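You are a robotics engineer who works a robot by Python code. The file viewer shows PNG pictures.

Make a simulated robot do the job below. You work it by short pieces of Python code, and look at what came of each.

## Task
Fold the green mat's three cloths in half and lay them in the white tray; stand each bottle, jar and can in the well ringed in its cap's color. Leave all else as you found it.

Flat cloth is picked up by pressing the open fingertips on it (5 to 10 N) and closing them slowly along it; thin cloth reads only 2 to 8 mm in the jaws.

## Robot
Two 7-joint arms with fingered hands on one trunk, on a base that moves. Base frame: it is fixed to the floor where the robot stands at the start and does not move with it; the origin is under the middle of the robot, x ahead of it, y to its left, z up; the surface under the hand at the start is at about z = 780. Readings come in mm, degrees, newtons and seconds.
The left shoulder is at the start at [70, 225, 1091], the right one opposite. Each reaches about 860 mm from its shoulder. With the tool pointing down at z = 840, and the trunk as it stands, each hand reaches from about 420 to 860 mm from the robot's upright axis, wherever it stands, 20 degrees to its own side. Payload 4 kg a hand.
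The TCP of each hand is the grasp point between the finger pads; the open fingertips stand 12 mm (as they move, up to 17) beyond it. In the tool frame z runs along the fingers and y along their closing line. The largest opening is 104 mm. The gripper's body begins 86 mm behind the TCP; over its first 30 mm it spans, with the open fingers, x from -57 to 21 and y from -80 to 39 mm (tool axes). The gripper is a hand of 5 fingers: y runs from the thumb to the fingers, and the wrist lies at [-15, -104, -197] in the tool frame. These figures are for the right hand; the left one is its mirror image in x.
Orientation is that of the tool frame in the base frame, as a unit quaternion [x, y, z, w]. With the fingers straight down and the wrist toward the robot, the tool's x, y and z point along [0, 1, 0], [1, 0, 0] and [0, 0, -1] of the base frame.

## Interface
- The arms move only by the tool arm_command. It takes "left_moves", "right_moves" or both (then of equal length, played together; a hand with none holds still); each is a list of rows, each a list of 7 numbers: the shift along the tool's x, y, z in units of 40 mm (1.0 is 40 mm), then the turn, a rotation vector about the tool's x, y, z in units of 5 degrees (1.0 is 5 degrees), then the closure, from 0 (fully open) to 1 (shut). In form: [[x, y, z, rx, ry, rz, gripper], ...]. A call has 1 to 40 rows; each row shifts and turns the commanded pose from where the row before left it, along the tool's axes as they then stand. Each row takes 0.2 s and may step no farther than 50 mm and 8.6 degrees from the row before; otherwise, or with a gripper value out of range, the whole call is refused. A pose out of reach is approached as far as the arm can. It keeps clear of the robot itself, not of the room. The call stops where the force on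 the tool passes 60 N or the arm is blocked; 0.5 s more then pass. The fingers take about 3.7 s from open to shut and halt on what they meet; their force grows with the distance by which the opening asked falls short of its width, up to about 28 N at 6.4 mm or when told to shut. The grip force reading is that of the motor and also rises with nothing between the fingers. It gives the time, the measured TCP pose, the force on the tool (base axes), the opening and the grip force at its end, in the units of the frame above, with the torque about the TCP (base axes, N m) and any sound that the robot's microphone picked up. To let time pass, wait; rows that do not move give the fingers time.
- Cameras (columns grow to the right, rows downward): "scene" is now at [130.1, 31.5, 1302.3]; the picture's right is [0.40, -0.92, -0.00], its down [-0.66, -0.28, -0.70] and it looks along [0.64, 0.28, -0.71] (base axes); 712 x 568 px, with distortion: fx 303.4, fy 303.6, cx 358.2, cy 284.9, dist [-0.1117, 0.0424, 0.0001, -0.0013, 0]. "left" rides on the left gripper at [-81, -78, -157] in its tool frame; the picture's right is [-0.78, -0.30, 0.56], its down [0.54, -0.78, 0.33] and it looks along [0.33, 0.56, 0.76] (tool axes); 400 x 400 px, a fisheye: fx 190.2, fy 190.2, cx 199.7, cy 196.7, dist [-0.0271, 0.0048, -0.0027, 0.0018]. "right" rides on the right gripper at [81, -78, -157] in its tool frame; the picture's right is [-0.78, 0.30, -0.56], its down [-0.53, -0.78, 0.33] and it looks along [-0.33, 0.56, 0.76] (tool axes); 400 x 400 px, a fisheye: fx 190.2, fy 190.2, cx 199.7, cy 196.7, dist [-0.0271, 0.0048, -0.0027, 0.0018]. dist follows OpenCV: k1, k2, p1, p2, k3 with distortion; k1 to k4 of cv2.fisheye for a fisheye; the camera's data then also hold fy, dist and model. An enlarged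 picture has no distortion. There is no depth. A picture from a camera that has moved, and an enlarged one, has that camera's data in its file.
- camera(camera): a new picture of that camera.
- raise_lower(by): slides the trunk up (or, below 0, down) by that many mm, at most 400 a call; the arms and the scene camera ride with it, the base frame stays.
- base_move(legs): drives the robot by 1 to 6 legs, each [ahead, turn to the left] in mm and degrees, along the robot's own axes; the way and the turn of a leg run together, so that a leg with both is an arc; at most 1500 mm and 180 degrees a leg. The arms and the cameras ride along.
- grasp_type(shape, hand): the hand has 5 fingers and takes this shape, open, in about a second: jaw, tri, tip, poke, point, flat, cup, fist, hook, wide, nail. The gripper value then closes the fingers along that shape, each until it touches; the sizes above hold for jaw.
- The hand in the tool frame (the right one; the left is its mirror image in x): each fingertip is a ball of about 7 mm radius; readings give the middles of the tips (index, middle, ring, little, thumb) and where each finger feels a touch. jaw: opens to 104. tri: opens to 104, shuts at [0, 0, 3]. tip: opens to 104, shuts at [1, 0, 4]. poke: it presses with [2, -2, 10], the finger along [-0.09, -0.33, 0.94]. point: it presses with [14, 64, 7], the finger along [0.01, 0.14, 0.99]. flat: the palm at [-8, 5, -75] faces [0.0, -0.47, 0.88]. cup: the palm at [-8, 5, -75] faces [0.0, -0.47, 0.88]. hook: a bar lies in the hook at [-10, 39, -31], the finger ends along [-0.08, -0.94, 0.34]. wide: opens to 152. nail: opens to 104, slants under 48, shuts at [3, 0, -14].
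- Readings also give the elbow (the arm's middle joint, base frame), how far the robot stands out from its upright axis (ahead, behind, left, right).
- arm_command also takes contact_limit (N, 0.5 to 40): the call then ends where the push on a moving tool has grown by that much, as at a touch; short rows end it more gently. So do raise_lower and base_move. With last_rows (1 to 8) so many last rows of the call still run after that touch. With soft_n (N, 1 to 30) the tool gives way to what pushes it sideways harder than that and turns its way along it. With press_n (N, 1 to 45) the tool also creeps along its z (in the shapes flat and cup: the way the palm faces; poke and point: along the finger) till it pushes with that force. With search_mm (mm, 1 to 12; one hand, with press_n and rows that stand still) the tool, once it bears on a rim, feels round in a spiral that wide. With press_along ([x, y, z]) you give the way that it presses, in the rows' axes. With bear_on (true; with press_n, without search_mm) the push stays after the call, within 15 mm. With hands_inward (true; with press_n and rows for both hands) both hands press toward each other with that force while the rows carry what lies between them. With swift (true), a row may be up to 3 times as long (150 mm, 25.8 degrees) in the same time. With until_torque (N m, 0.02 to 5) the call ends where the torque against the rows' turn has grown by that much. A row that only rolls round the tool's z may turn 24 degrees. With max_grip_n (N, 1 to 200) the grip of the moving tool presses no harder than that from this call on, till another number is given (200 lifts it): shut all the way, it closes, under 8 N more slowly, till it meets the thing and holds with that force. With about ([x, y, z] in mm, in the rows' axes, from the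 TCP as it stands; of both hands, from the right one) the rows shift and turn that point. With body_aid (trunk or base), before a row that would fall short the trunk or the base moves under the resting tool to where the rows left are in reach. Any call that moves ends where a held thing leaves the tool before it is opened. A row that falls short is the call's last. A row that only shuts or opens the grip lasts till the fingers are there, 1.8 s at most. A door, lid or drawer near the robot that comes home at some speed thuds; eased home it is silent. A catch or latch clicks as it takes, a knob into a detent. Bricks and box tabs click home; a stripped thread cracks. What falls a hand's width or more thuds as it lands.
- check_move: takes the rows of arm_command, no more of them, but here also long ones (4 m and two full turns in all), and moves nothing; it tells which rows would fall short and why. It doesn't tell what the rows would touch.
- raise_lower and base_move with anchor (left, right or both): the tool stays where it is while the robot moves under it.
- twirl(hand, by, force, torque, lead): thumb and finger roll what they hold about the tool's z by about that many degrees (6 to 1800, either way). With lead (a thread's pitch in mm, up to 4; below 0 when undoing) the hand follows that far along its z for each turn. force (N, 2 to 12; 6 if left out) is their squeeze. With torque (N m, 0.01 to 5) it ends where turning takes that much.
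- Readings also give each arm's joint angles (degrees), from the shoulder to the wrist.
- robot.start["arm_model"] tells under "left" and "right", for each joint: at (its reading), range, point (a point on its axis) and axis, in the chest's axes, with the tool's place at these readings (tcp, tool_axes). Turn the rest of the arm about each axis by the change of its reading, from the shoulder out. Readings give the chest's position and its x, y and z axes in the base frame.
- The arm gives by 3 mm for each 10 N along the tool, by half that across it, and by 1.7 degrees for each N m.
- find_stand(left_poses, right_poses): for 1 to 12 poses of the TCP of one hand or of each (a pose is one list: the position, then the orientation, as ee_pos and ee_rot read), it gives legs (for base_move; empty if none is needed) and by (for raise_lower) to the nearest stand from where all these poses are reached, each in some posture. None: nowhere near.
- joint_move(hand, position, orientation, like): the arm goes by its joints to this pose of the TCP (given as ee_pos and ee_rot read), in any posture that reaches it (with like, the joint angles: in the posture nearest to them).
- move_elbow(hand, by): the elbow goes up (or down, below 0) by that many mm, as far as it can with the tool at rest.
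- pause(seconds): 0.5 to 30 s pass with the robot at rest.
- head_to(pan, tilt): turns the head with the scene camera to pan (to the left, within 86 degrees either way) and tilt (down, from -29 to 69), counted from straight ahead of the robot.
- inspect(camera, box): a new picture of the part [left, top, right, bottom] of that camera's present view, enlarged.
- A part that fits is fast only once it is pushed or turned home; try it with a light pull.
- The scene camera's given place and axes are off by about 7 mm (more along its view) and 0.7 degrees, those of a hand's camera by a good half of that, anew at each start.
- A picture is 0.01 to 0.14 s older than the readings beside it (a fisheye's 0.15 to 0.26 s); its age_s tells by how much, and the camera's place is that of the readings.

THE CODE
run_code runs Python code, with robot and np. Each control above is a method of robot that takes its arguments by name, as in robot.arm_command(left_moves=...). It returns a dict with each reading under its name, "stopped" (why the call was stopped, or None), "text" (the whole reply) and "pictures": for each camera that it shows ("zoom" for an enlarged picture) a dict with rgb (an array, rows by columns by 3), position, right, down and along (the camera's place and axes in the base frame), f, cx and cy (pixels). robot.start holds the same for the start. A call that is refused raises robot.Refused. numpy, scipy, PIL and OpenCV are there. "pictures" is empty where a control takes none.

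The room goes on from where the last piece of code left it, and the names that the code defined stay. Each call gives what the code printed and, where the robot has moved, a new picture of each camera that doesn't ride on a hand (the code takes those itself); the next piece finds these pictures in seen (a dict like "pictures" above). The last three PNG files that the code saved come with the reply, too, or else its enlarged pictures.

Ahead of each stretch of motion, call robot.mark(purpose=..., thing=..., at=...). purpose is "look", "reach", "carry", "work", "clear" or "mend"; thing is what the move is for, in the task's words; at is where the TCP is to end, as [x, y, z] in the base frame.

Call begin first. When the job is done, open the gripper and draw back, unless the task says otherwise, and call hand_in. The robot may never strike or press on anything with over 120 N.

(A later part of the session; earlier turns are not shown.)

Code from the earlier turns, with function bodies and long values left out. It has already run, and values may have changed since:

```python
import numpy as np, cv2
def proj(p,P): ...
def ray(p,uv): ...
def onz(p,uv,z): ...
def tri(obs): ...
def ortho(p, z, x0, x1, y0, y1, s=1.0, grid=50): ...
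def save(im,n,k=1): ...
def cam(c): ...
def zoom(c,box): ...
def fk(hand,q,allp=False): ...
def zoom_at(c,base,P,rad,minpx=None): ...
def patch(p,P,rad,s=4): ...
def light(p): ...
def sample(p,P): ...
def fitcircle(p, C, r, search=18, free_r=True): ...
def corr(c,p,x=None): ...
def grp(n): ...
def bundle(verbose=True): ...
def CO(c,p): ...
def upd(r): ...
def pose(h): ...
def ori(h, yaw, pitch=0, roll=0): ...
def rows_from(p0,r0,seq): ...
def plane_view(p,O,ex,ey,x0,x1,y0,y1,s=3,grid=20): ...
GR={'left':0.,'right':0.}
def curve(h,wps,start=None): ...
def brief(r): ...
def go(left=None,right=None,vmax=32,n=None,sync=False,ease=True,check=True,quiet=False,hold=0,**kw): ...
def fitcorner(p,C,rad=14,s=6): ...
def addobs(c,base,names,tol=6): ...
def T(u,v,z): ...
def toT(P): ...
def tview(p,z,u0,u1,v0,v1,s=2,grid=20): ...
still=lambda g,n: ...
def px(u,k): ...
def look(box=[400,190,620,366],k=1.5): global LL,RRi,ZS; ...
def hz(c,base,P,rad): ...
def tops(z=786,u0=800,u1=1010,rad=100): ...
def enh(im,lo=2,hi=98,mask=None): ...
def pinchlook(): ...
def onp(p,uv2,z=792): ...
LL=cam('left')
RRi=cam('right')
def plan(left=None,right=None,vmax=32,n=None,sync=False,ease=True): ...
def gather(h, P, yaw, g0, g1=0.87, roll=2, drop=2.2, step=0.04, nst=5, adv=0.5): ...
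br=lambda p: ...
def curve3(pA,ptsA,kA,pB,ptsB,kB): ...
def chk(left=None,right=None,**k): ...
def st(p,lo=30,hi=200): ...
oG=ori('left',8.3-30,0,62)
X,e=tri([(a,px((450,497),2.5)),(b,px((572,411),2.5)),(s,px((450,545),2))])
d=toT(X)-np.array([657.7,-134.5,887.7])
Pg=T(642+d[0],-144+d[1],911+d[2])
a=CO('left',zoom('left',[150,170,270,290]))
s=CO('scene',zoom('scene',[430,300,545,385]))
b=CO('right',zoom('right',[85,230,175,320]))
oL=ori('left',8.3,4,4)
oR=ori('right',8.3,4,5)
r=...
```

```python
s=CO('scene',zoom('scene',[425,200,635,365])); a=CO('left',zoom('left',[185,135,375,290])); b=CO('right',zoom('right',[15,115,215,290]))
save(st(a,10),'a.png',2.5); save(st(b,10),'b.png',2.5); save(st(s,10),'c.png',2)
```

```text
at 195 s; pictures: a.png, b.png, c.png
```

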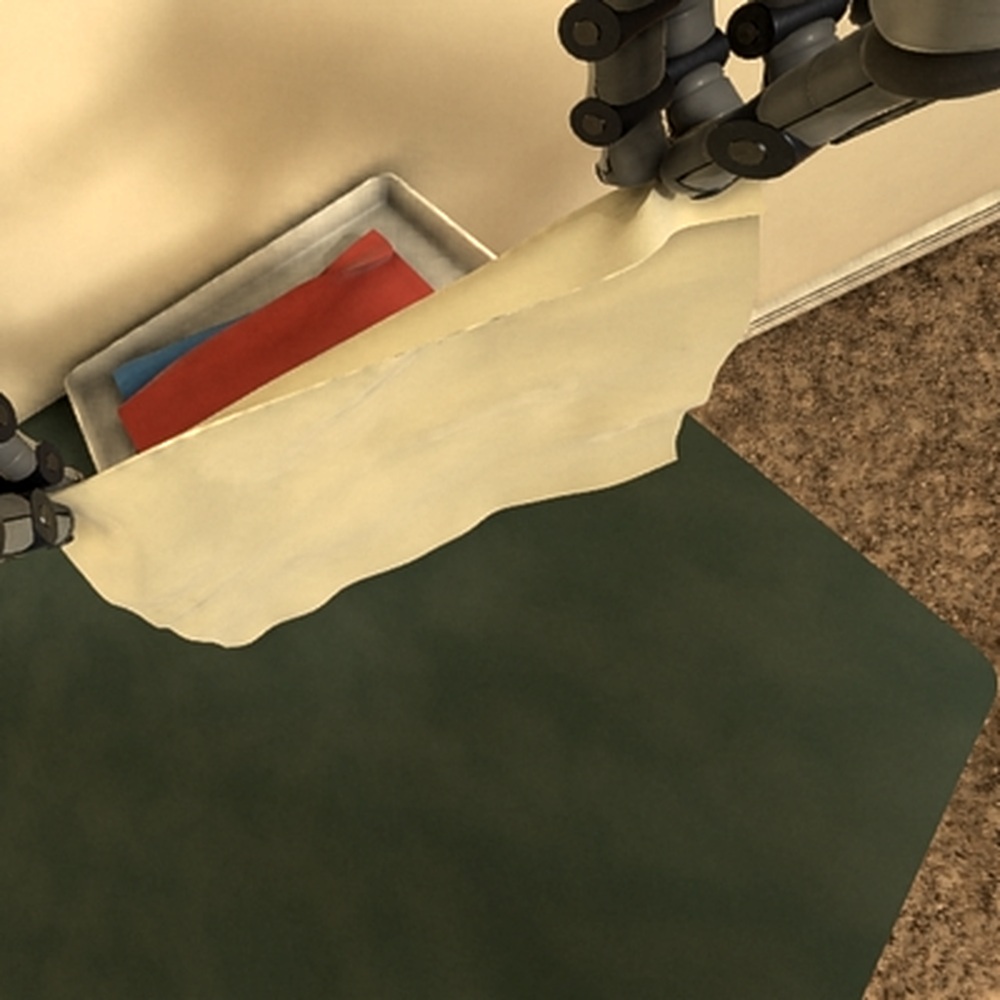

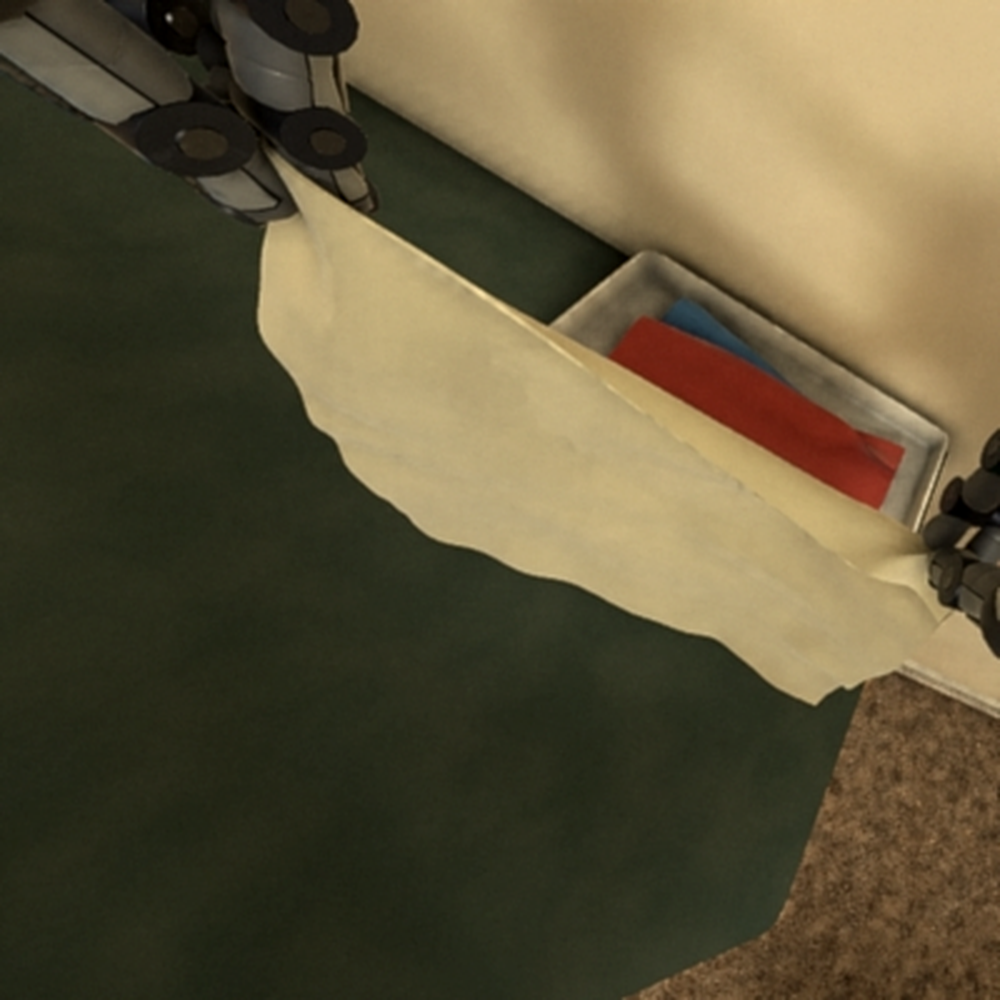

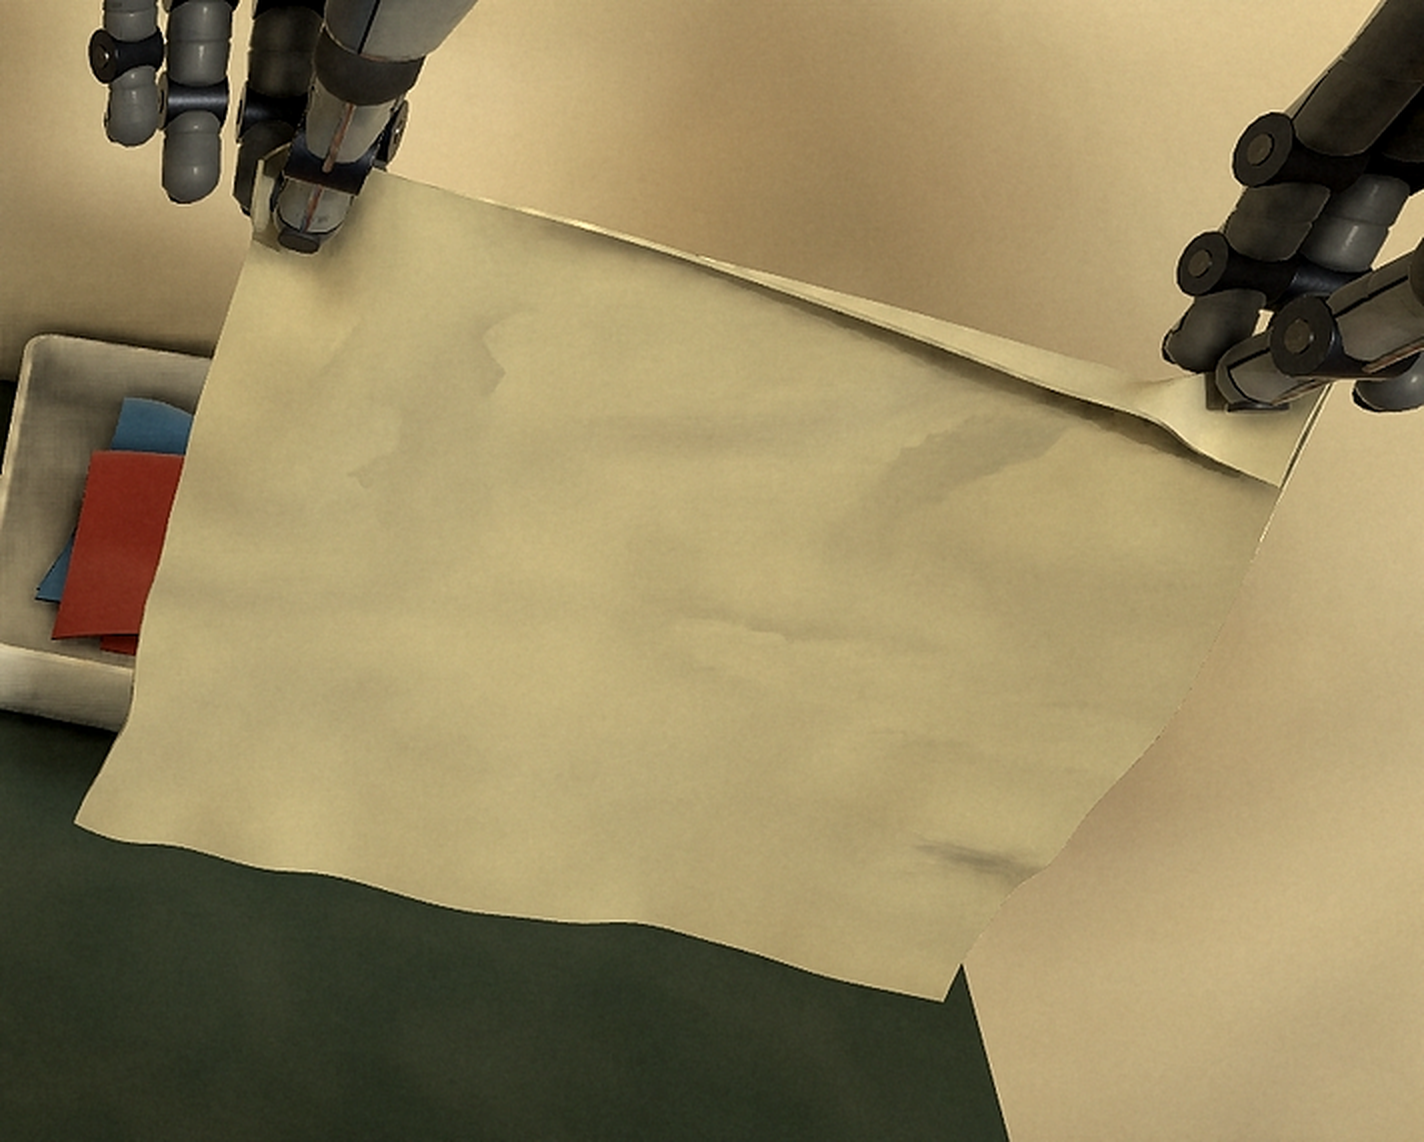

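```python
for n,ob in dict(botL=[(s,px((75,822),2)),(a,px((232,647),2.5))],botL2=[(s,px((75,822),2)),(b,px((345,465),2.5))],
                 botR=[(s,px((944,1001),2)),(a,px((677,460),2.5)),(b,px((817,705),2.5))],
                 topR=[(s,px((1281,487),2)),(a,px((759,216),2.5)),(b,px((941,622),2.5))]).items():
    X,e=tri(ob); print(n,toT(X).round(1),e)
for u in (738,742,746,750):
    d=ray(s,px((258,160),2)); t=(u-toT(s['position'])[0])/(toT(s['position']+d)[0]-toT(s['position'])[0]); print('topL',toT(s['position']+t*d).round(1))
print(toT(pose('left')[0]),toT(pose('right')[0]))
```

```text
botL [730.1 -85.  833.6] [1.6, 1.6]
botL2 [723.3 -70.9 864.7] [17.1, 17.1]
botR [ 723.5 -327.   844.3] [0.2, 1.0, 0.8]
topR [ 733.8 -310.2 1030.3] [0.6, 1.4, 0.8]
topL [ 738.   -83.5 1074.4]
topL [ 742.   -83.9 1072. ]
topL [ 746.   -84.3 1069.5]
topL [ 750.   -84.8 1067.1]
[ 744.84751286  -98.05035741 1065.9       ] [ 745.87858063 -298.80191257 1052.6       ]
at 195 s; pictures: none, as the robot has not moved
```

```python
robot.mark(purpose='carry',thing='beige cloth',at=T(868,-291,1026).tolist())
oL=ori('left',8.3,14,4); oR=ori('right',8.3,14,5)
r=go(left=[(T(835,-91,1064),ori('left',8.3,11,4),1),(T(868,-89,1050),oL,1)],
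     right=[(T(835,-293,1041),ori('right',8.3,11,5),1),(T(868,-291,1026),oR,1)],vmax=11,sync=True,hold=2)
look([390,130,680,420])
```

```text
t 198.4 stopped: None
  left [872.1, 37.4, 1050.1] F [-0.5, -0.6, -0.6] w 0.0 gf 16.2 q [116, 24, -104, 93, 64, -71, 86] elbow [576.0, 341.0, 1224.0]
  right [900.5, -161.8, 1025.5] F [0.2, 0.9, 0.6] w 3.1 gf 16.4 q [93, 40, -76, 92, -120, 66, -132] elbow [562.0, -421.0, 1110.0]
  | left_mean force: [-0.37, -0.68, -0.51]
  | right_mean force: [0.13, 0.84, 0.23]
  | left joints allow a turn about the tool's z of: [140.0, -100.0]
  | right joints allow a turn about the tool's z of: [130.0, -20.0]
at 199 s; pictures: scene, a.png, b.png
```

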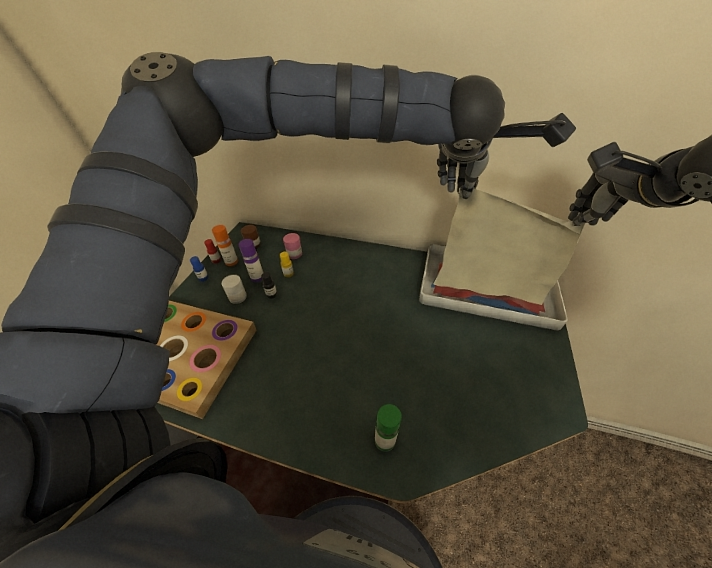

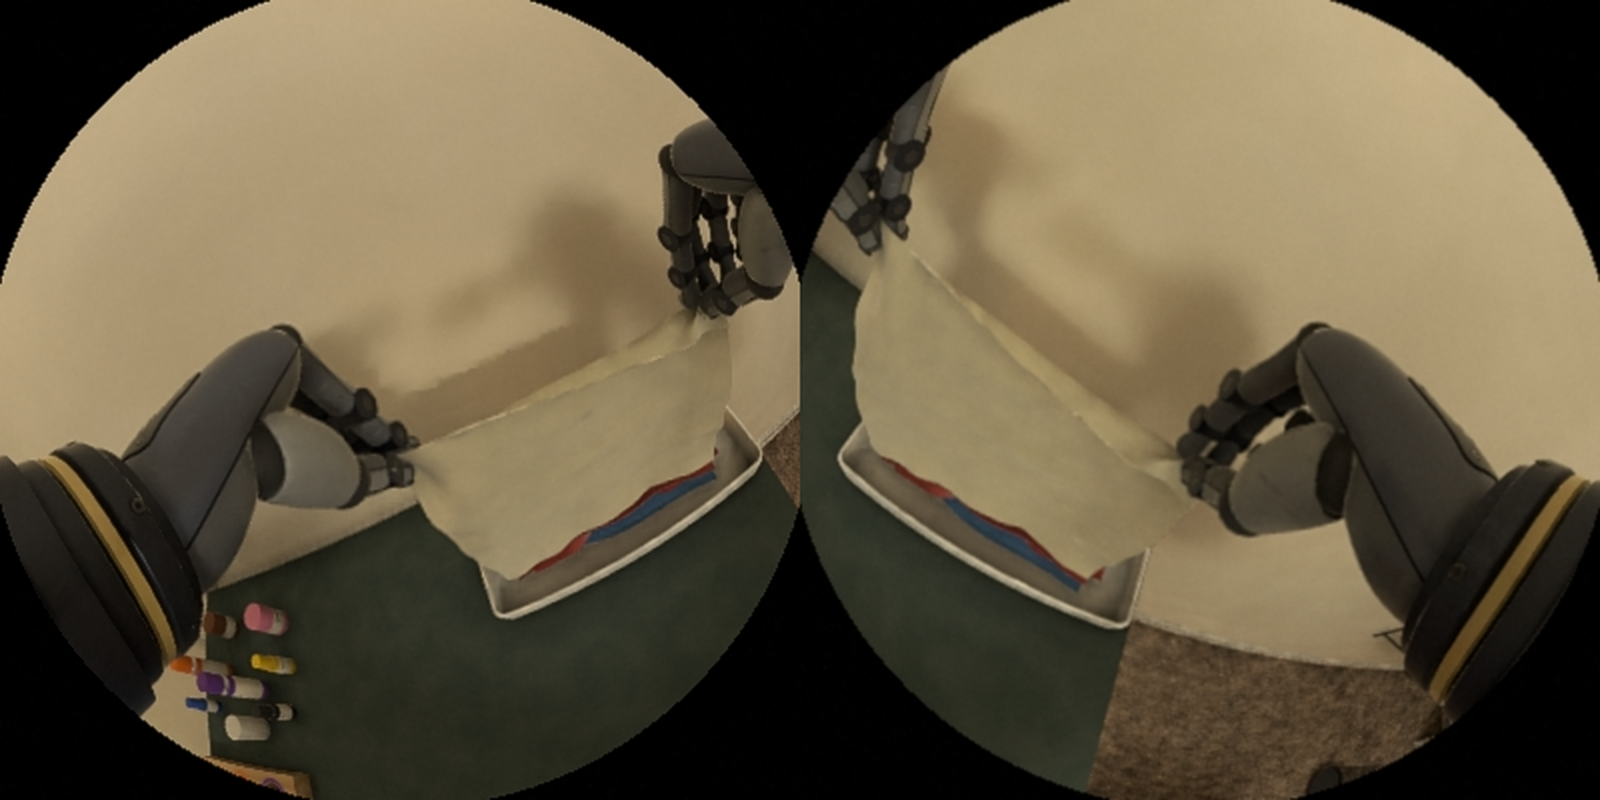

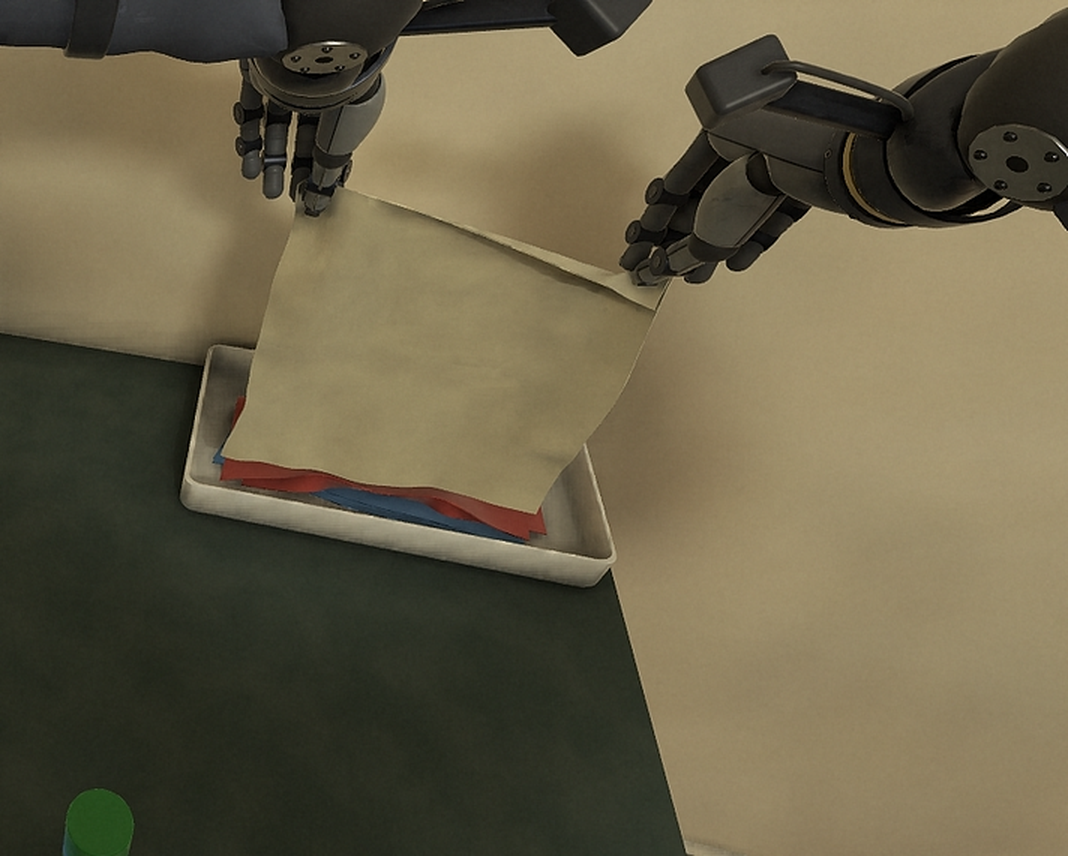

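```python
s=CO('scene',zoom('scene',[415,235,580,340])); a=CO('left',zoom('left',[185,150,375,310])); b=CO('right',zoom('right',[15,140,215,310]))
save(st(a,10),'a.png',2.5); save(st(b,10),'b.png',2.5); save(st(s,10),'c.png',2)
```

```text
at 199 s; pictures: a.png, b.png, c.png
```

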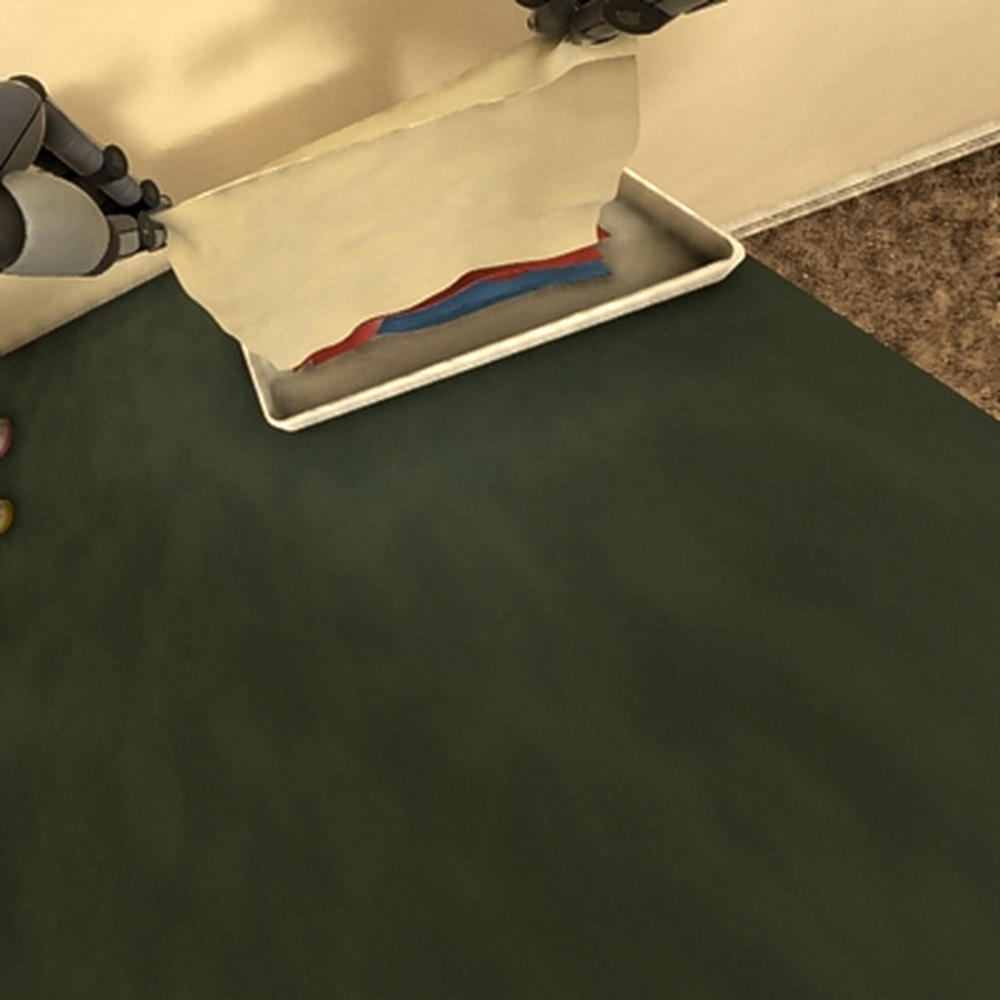

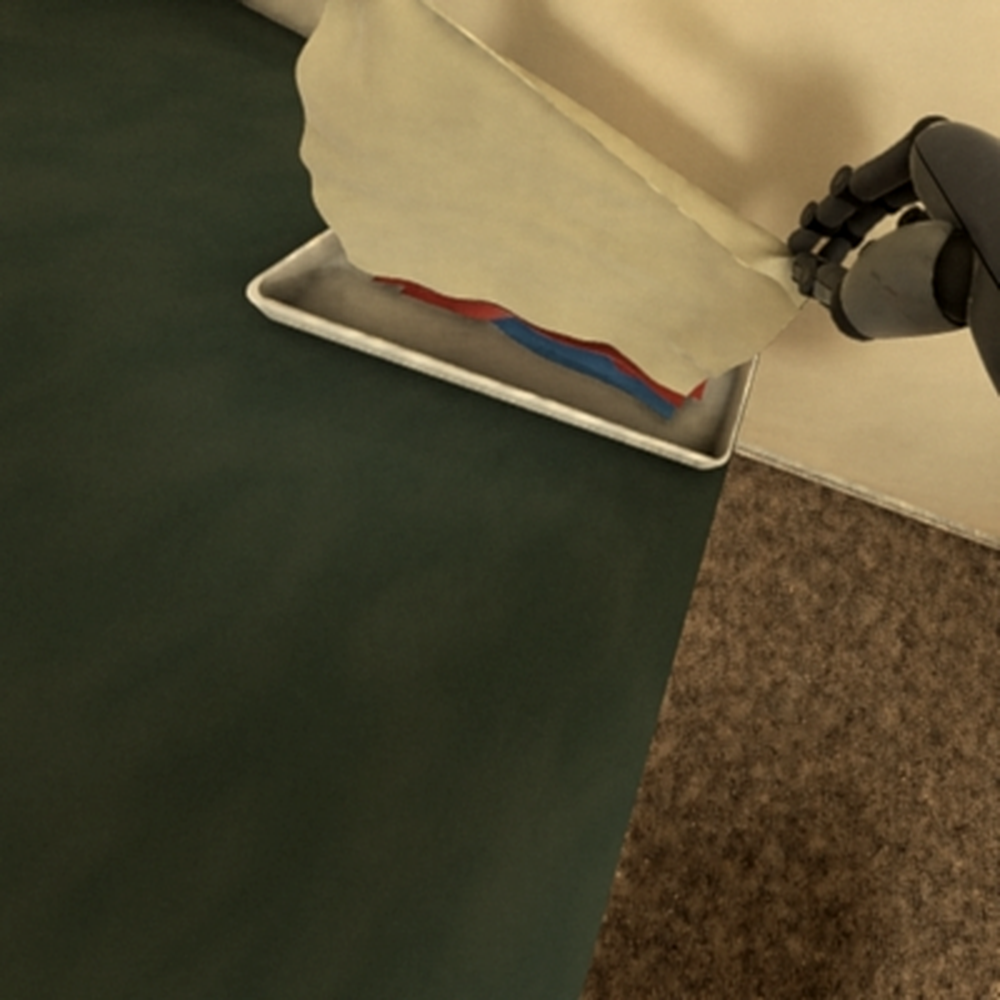

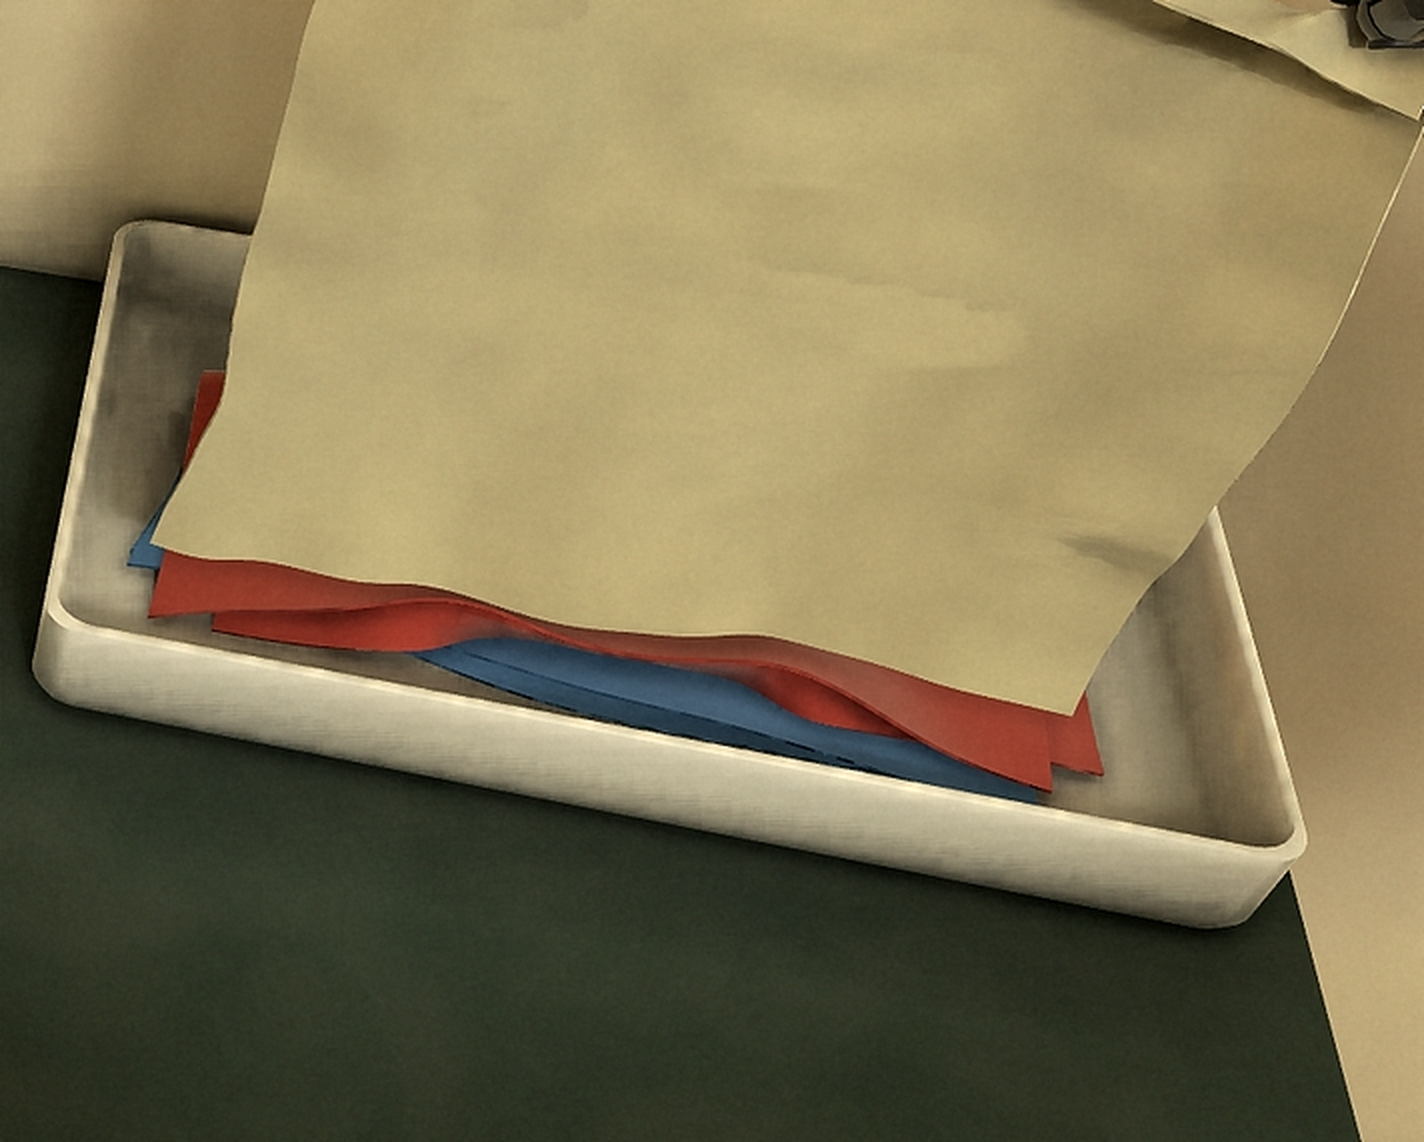

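```python
for n,ob in dict(botL=[(s,px((151,544),2)),(a,px((285,372),2.5))],botR=[(s,px((1073,715),2)),(a,px((598,243),2.5)),(b,px((686,398),2.5))]).items():
    X,e=tri(ob); print(n,toT(X).round(1),e)
robot.mark(purpose='work',thing='beige cloth',at=T(970,-291,896).tolist())
W=[(875,1028,15),(899,1002,17),(962,936,20),(970,918,20)]
r=go(left=[(T(u,-89,z),ori('left',8.3,p,4),1) for u,z,p in W],right=[(T(u,-291,z-23),ori('right',8.3,p,5),1) for u,z,p in W],vmax=12,sync=True)
look([400,190,620,366],2)
```

```text
botL [851.  -68.1 818.2] [2.2, 2.2]
botR [ 852.8 -307.4  817.2] [0.2, 0.7, 0.9]
t 203.3 stopped: None
  left [972.7, 52.3, 919.0] F [0.1, -0.7, 0.3] w 0.0 gf 16.0 q [101, 17, -113, 75, 45, -55, 92] elbow [612.0, 305.0, 1144.0]
  right [1002.1, -148.9, 895.1] F [-0.3, 1.0, 1.7] w 3.1 gf 16.4 q [80, 29, -81, 69, -134, 42, -134] elbow [591.0, -366.0, 1043.0]
  | left joints allow a turn about the tool's z of: [40.0, -70.0]
  | right joints allow a turn about the tool's z of: [90.0, -10.0]
at 203 s; pictures: scene, a.png, b.png
```

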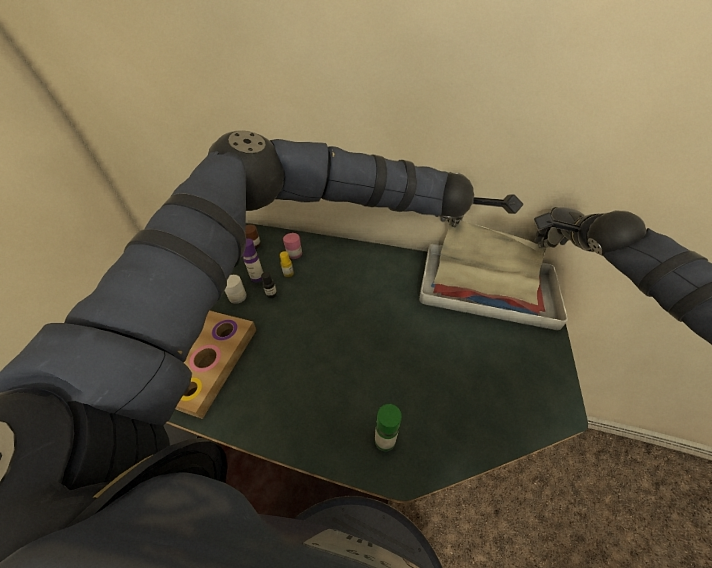

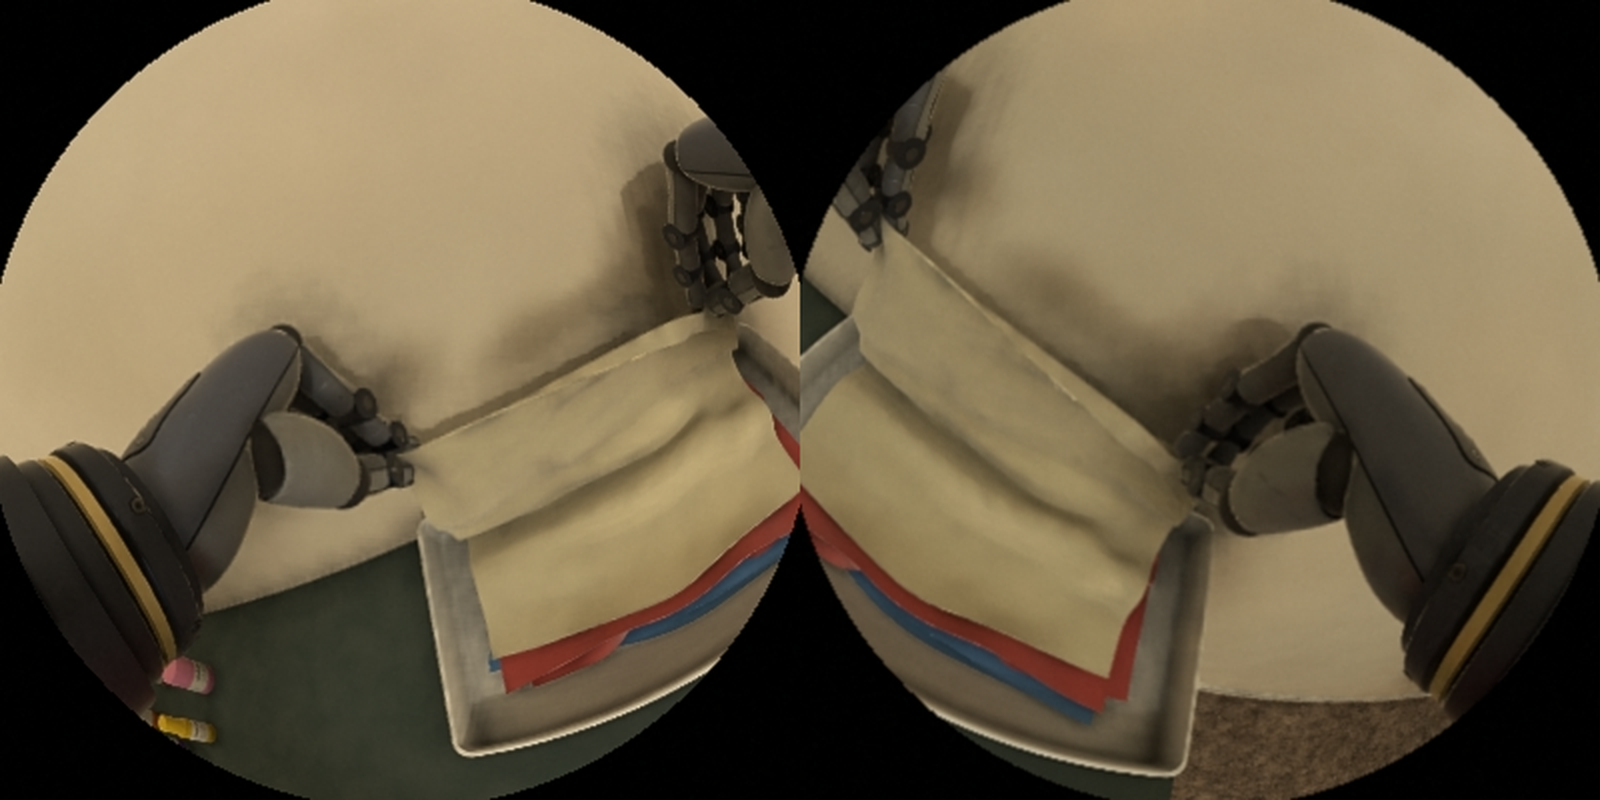

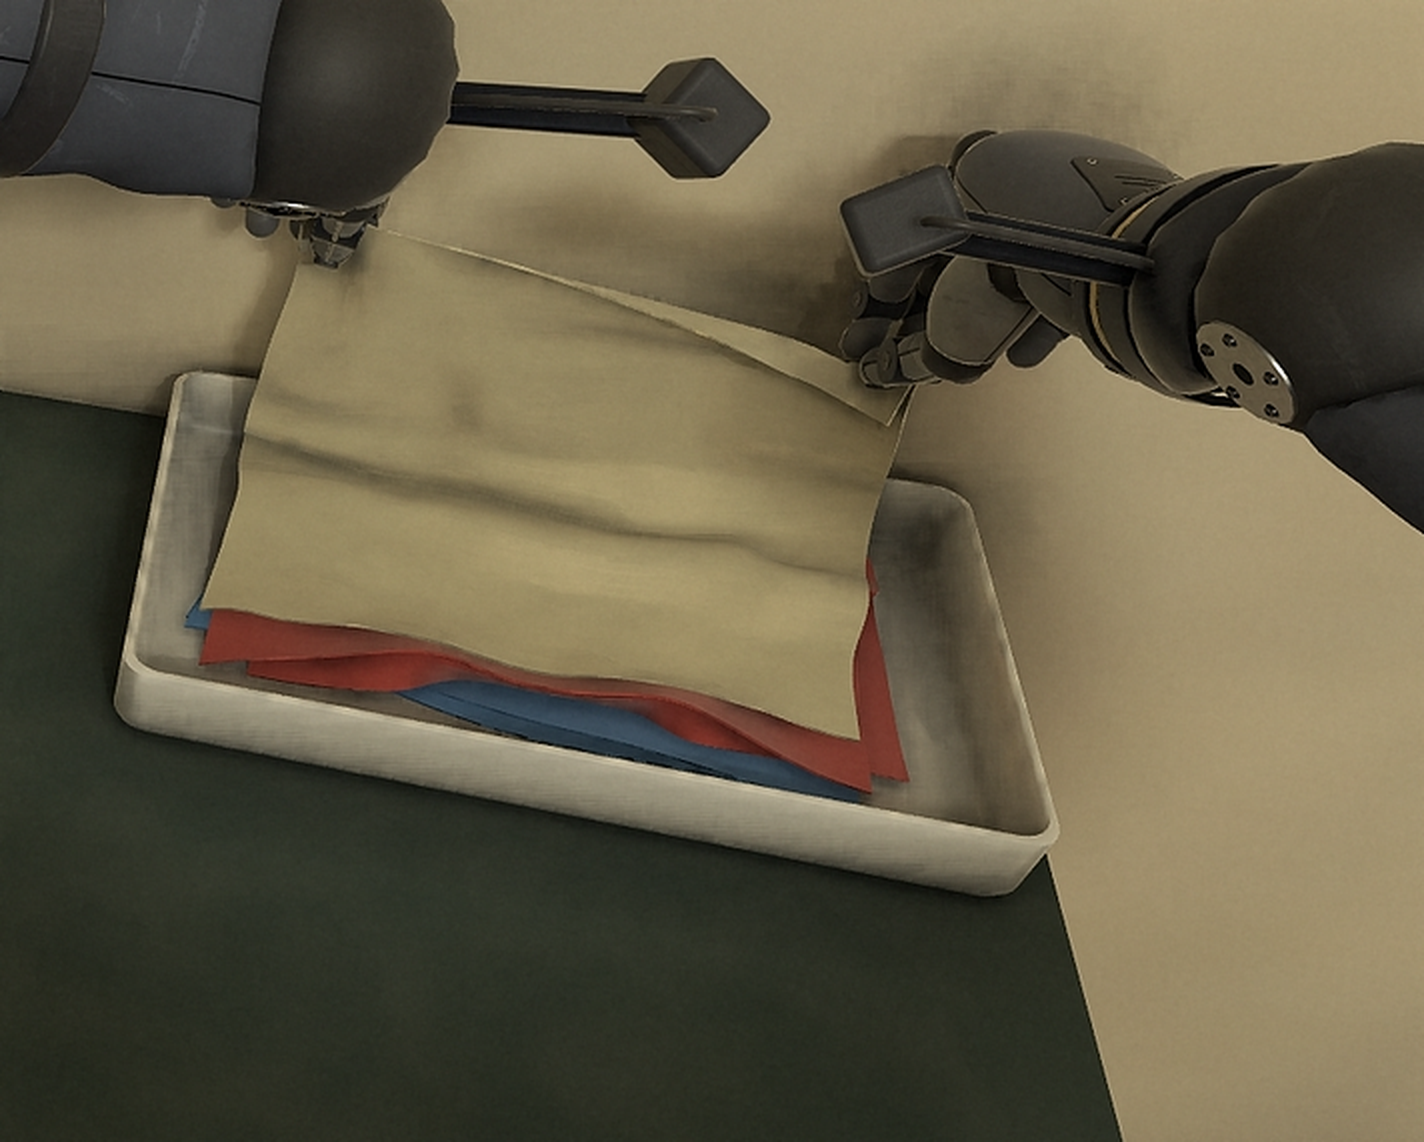

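```python
s=CO('scene',ZS); a=CO('left',LL); b=CO('right',RRi)
cL,e1=tri([(s,px((201,608),2)),(a,px((495,660),2))]); cR,e2=tri([(s,px((859,741),2)),(b,px((310,679),2))])
cL=toT(cL);cR=toT(cR); print(cL.round(1),e1,cR.round(1),e2)
assert 855<cL[0]<890 and 855<cR[0]<890
WL=[(945,902,22),(905,866,24),(cL[0]+16,840,25)]
WR=[(952,884,16),(925,860,10),(cR[0]+38,842,6)]
r=go(left=[(T(u,v,z),ori('left',8.3,p,4),1) for (u,z,p),v in zip(WL,(-88,-86,-85))],right=[(T(u,v,z),ori('right',8.3,p,5),1) for (u,z,p),v in zip(WR,(-290,-288,-287))],vmax=11,sync=True)
look([400,190,620,366],2)
```

```text
[883.4 -67.9 789. ] [0.8, 0.8] [ 874.8 -312.2  792.1] [1.1, 1.1]
t 206.5 stopped: None
  left [901.9, 46.7, 839.4] F [0.8, -0.3, 0.6] w 0.0 gf 16.0 q [93, 20, -118, 92, 23, -66, 114] elbow [612.0, 321.0, 1108.0]
  right [945.3, -150.7, 841.2] F [-0.2, 0.9, -0.8] w 3.1 gf 15.6 q [78, 31, -83, 74, -125, 52, -135] elbow [584.0, -377.0, 1040.0]
  | left joints allow a turn about the tool's z of: [170.0, -130.0]
  | right joints allow a turn about the tool's z of: [100.0, -20.0]
at 207 s; pictures: scene, a.png, b.png
```

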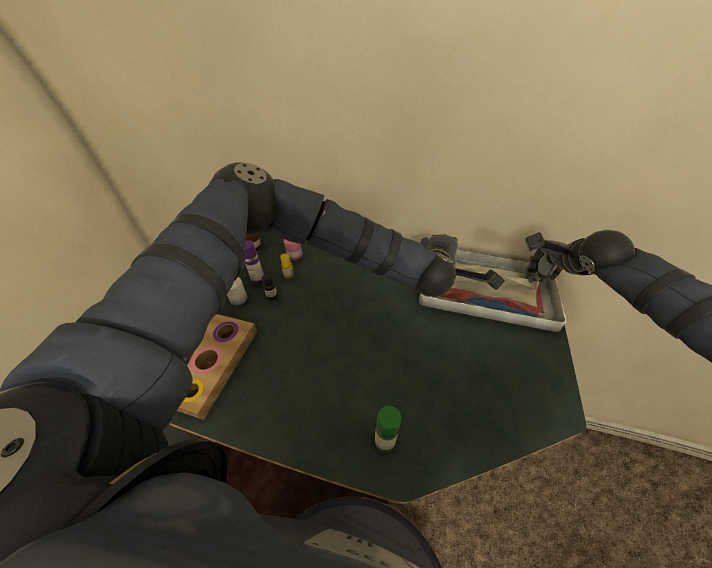

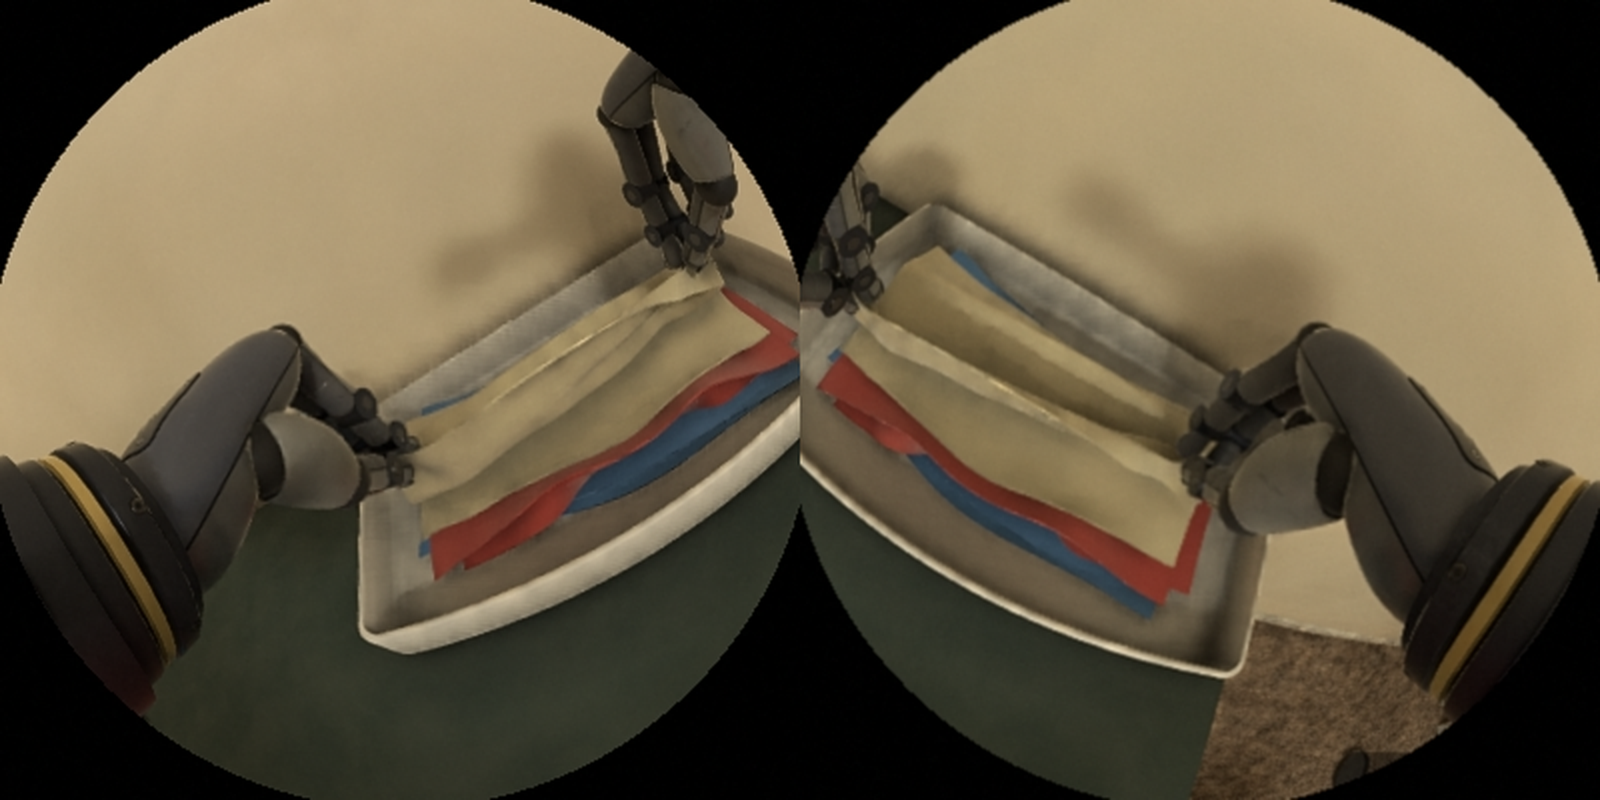

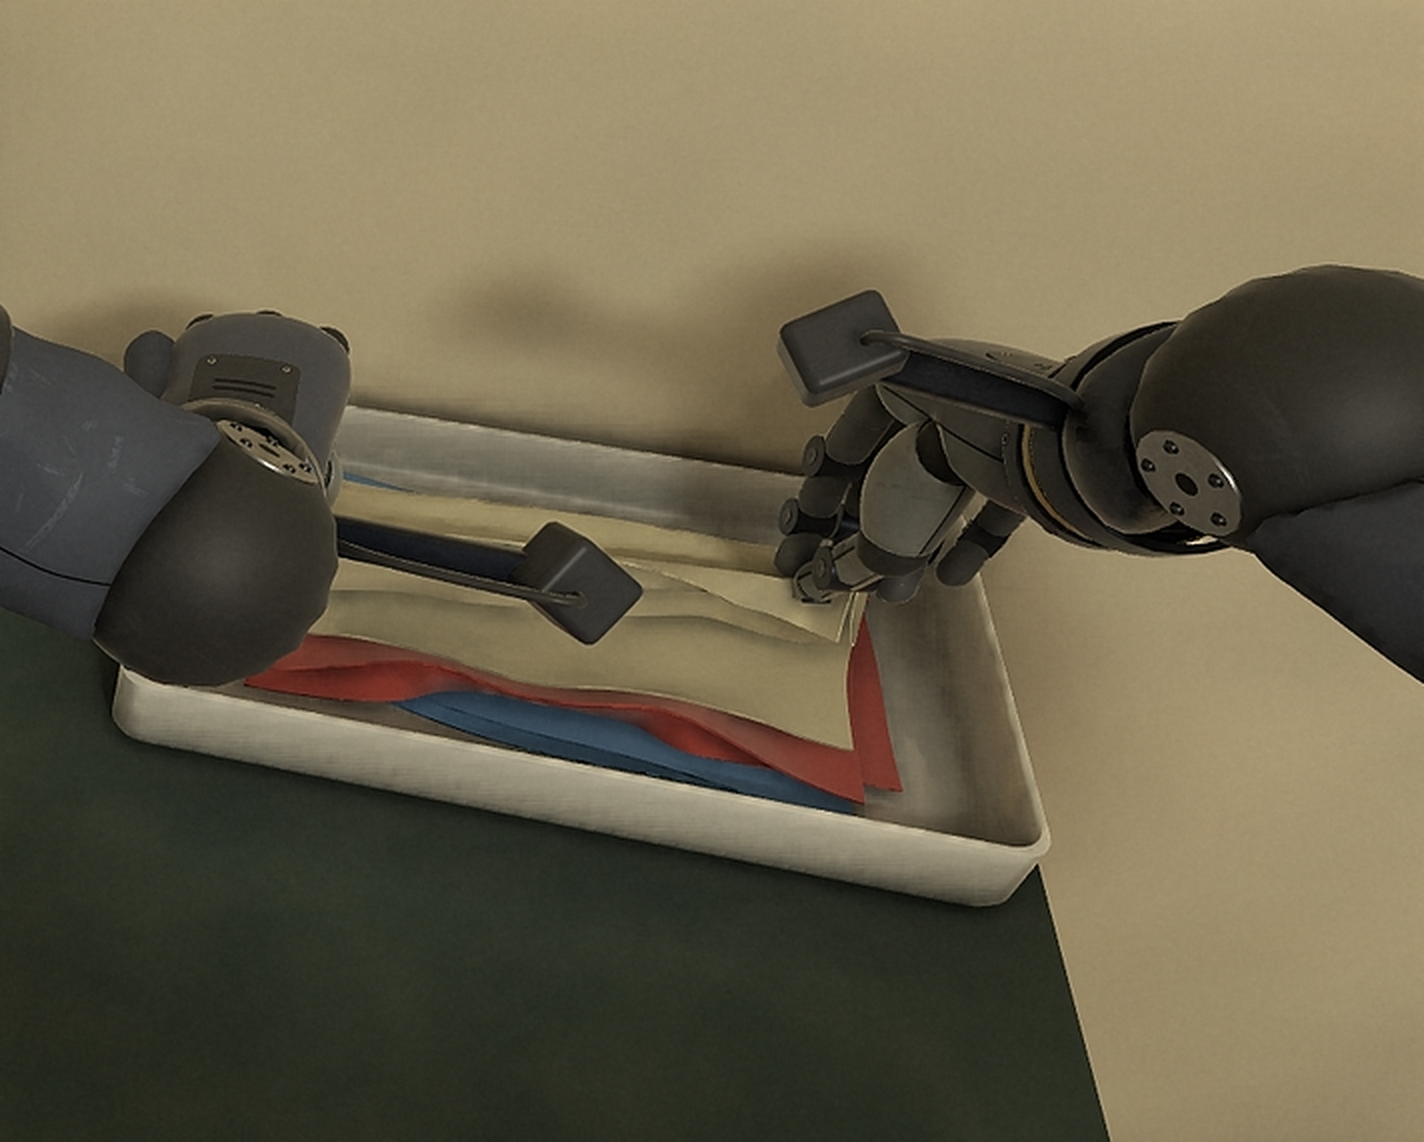

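```python
s=CO('scene',zoom('scene',[440,255,555,315])); a=CO('left',zoom('left',[195,125,375,290])); b=CO('right',zoom('right',[5,105,215,300]))
save(st(a,10,170),'a.png',3); save(st(b,10,170),'b.png',3); save(st(s,10,170),'c.png',2)
```

```text
at 207 s; pictures: a.png, b.png, c.png
```

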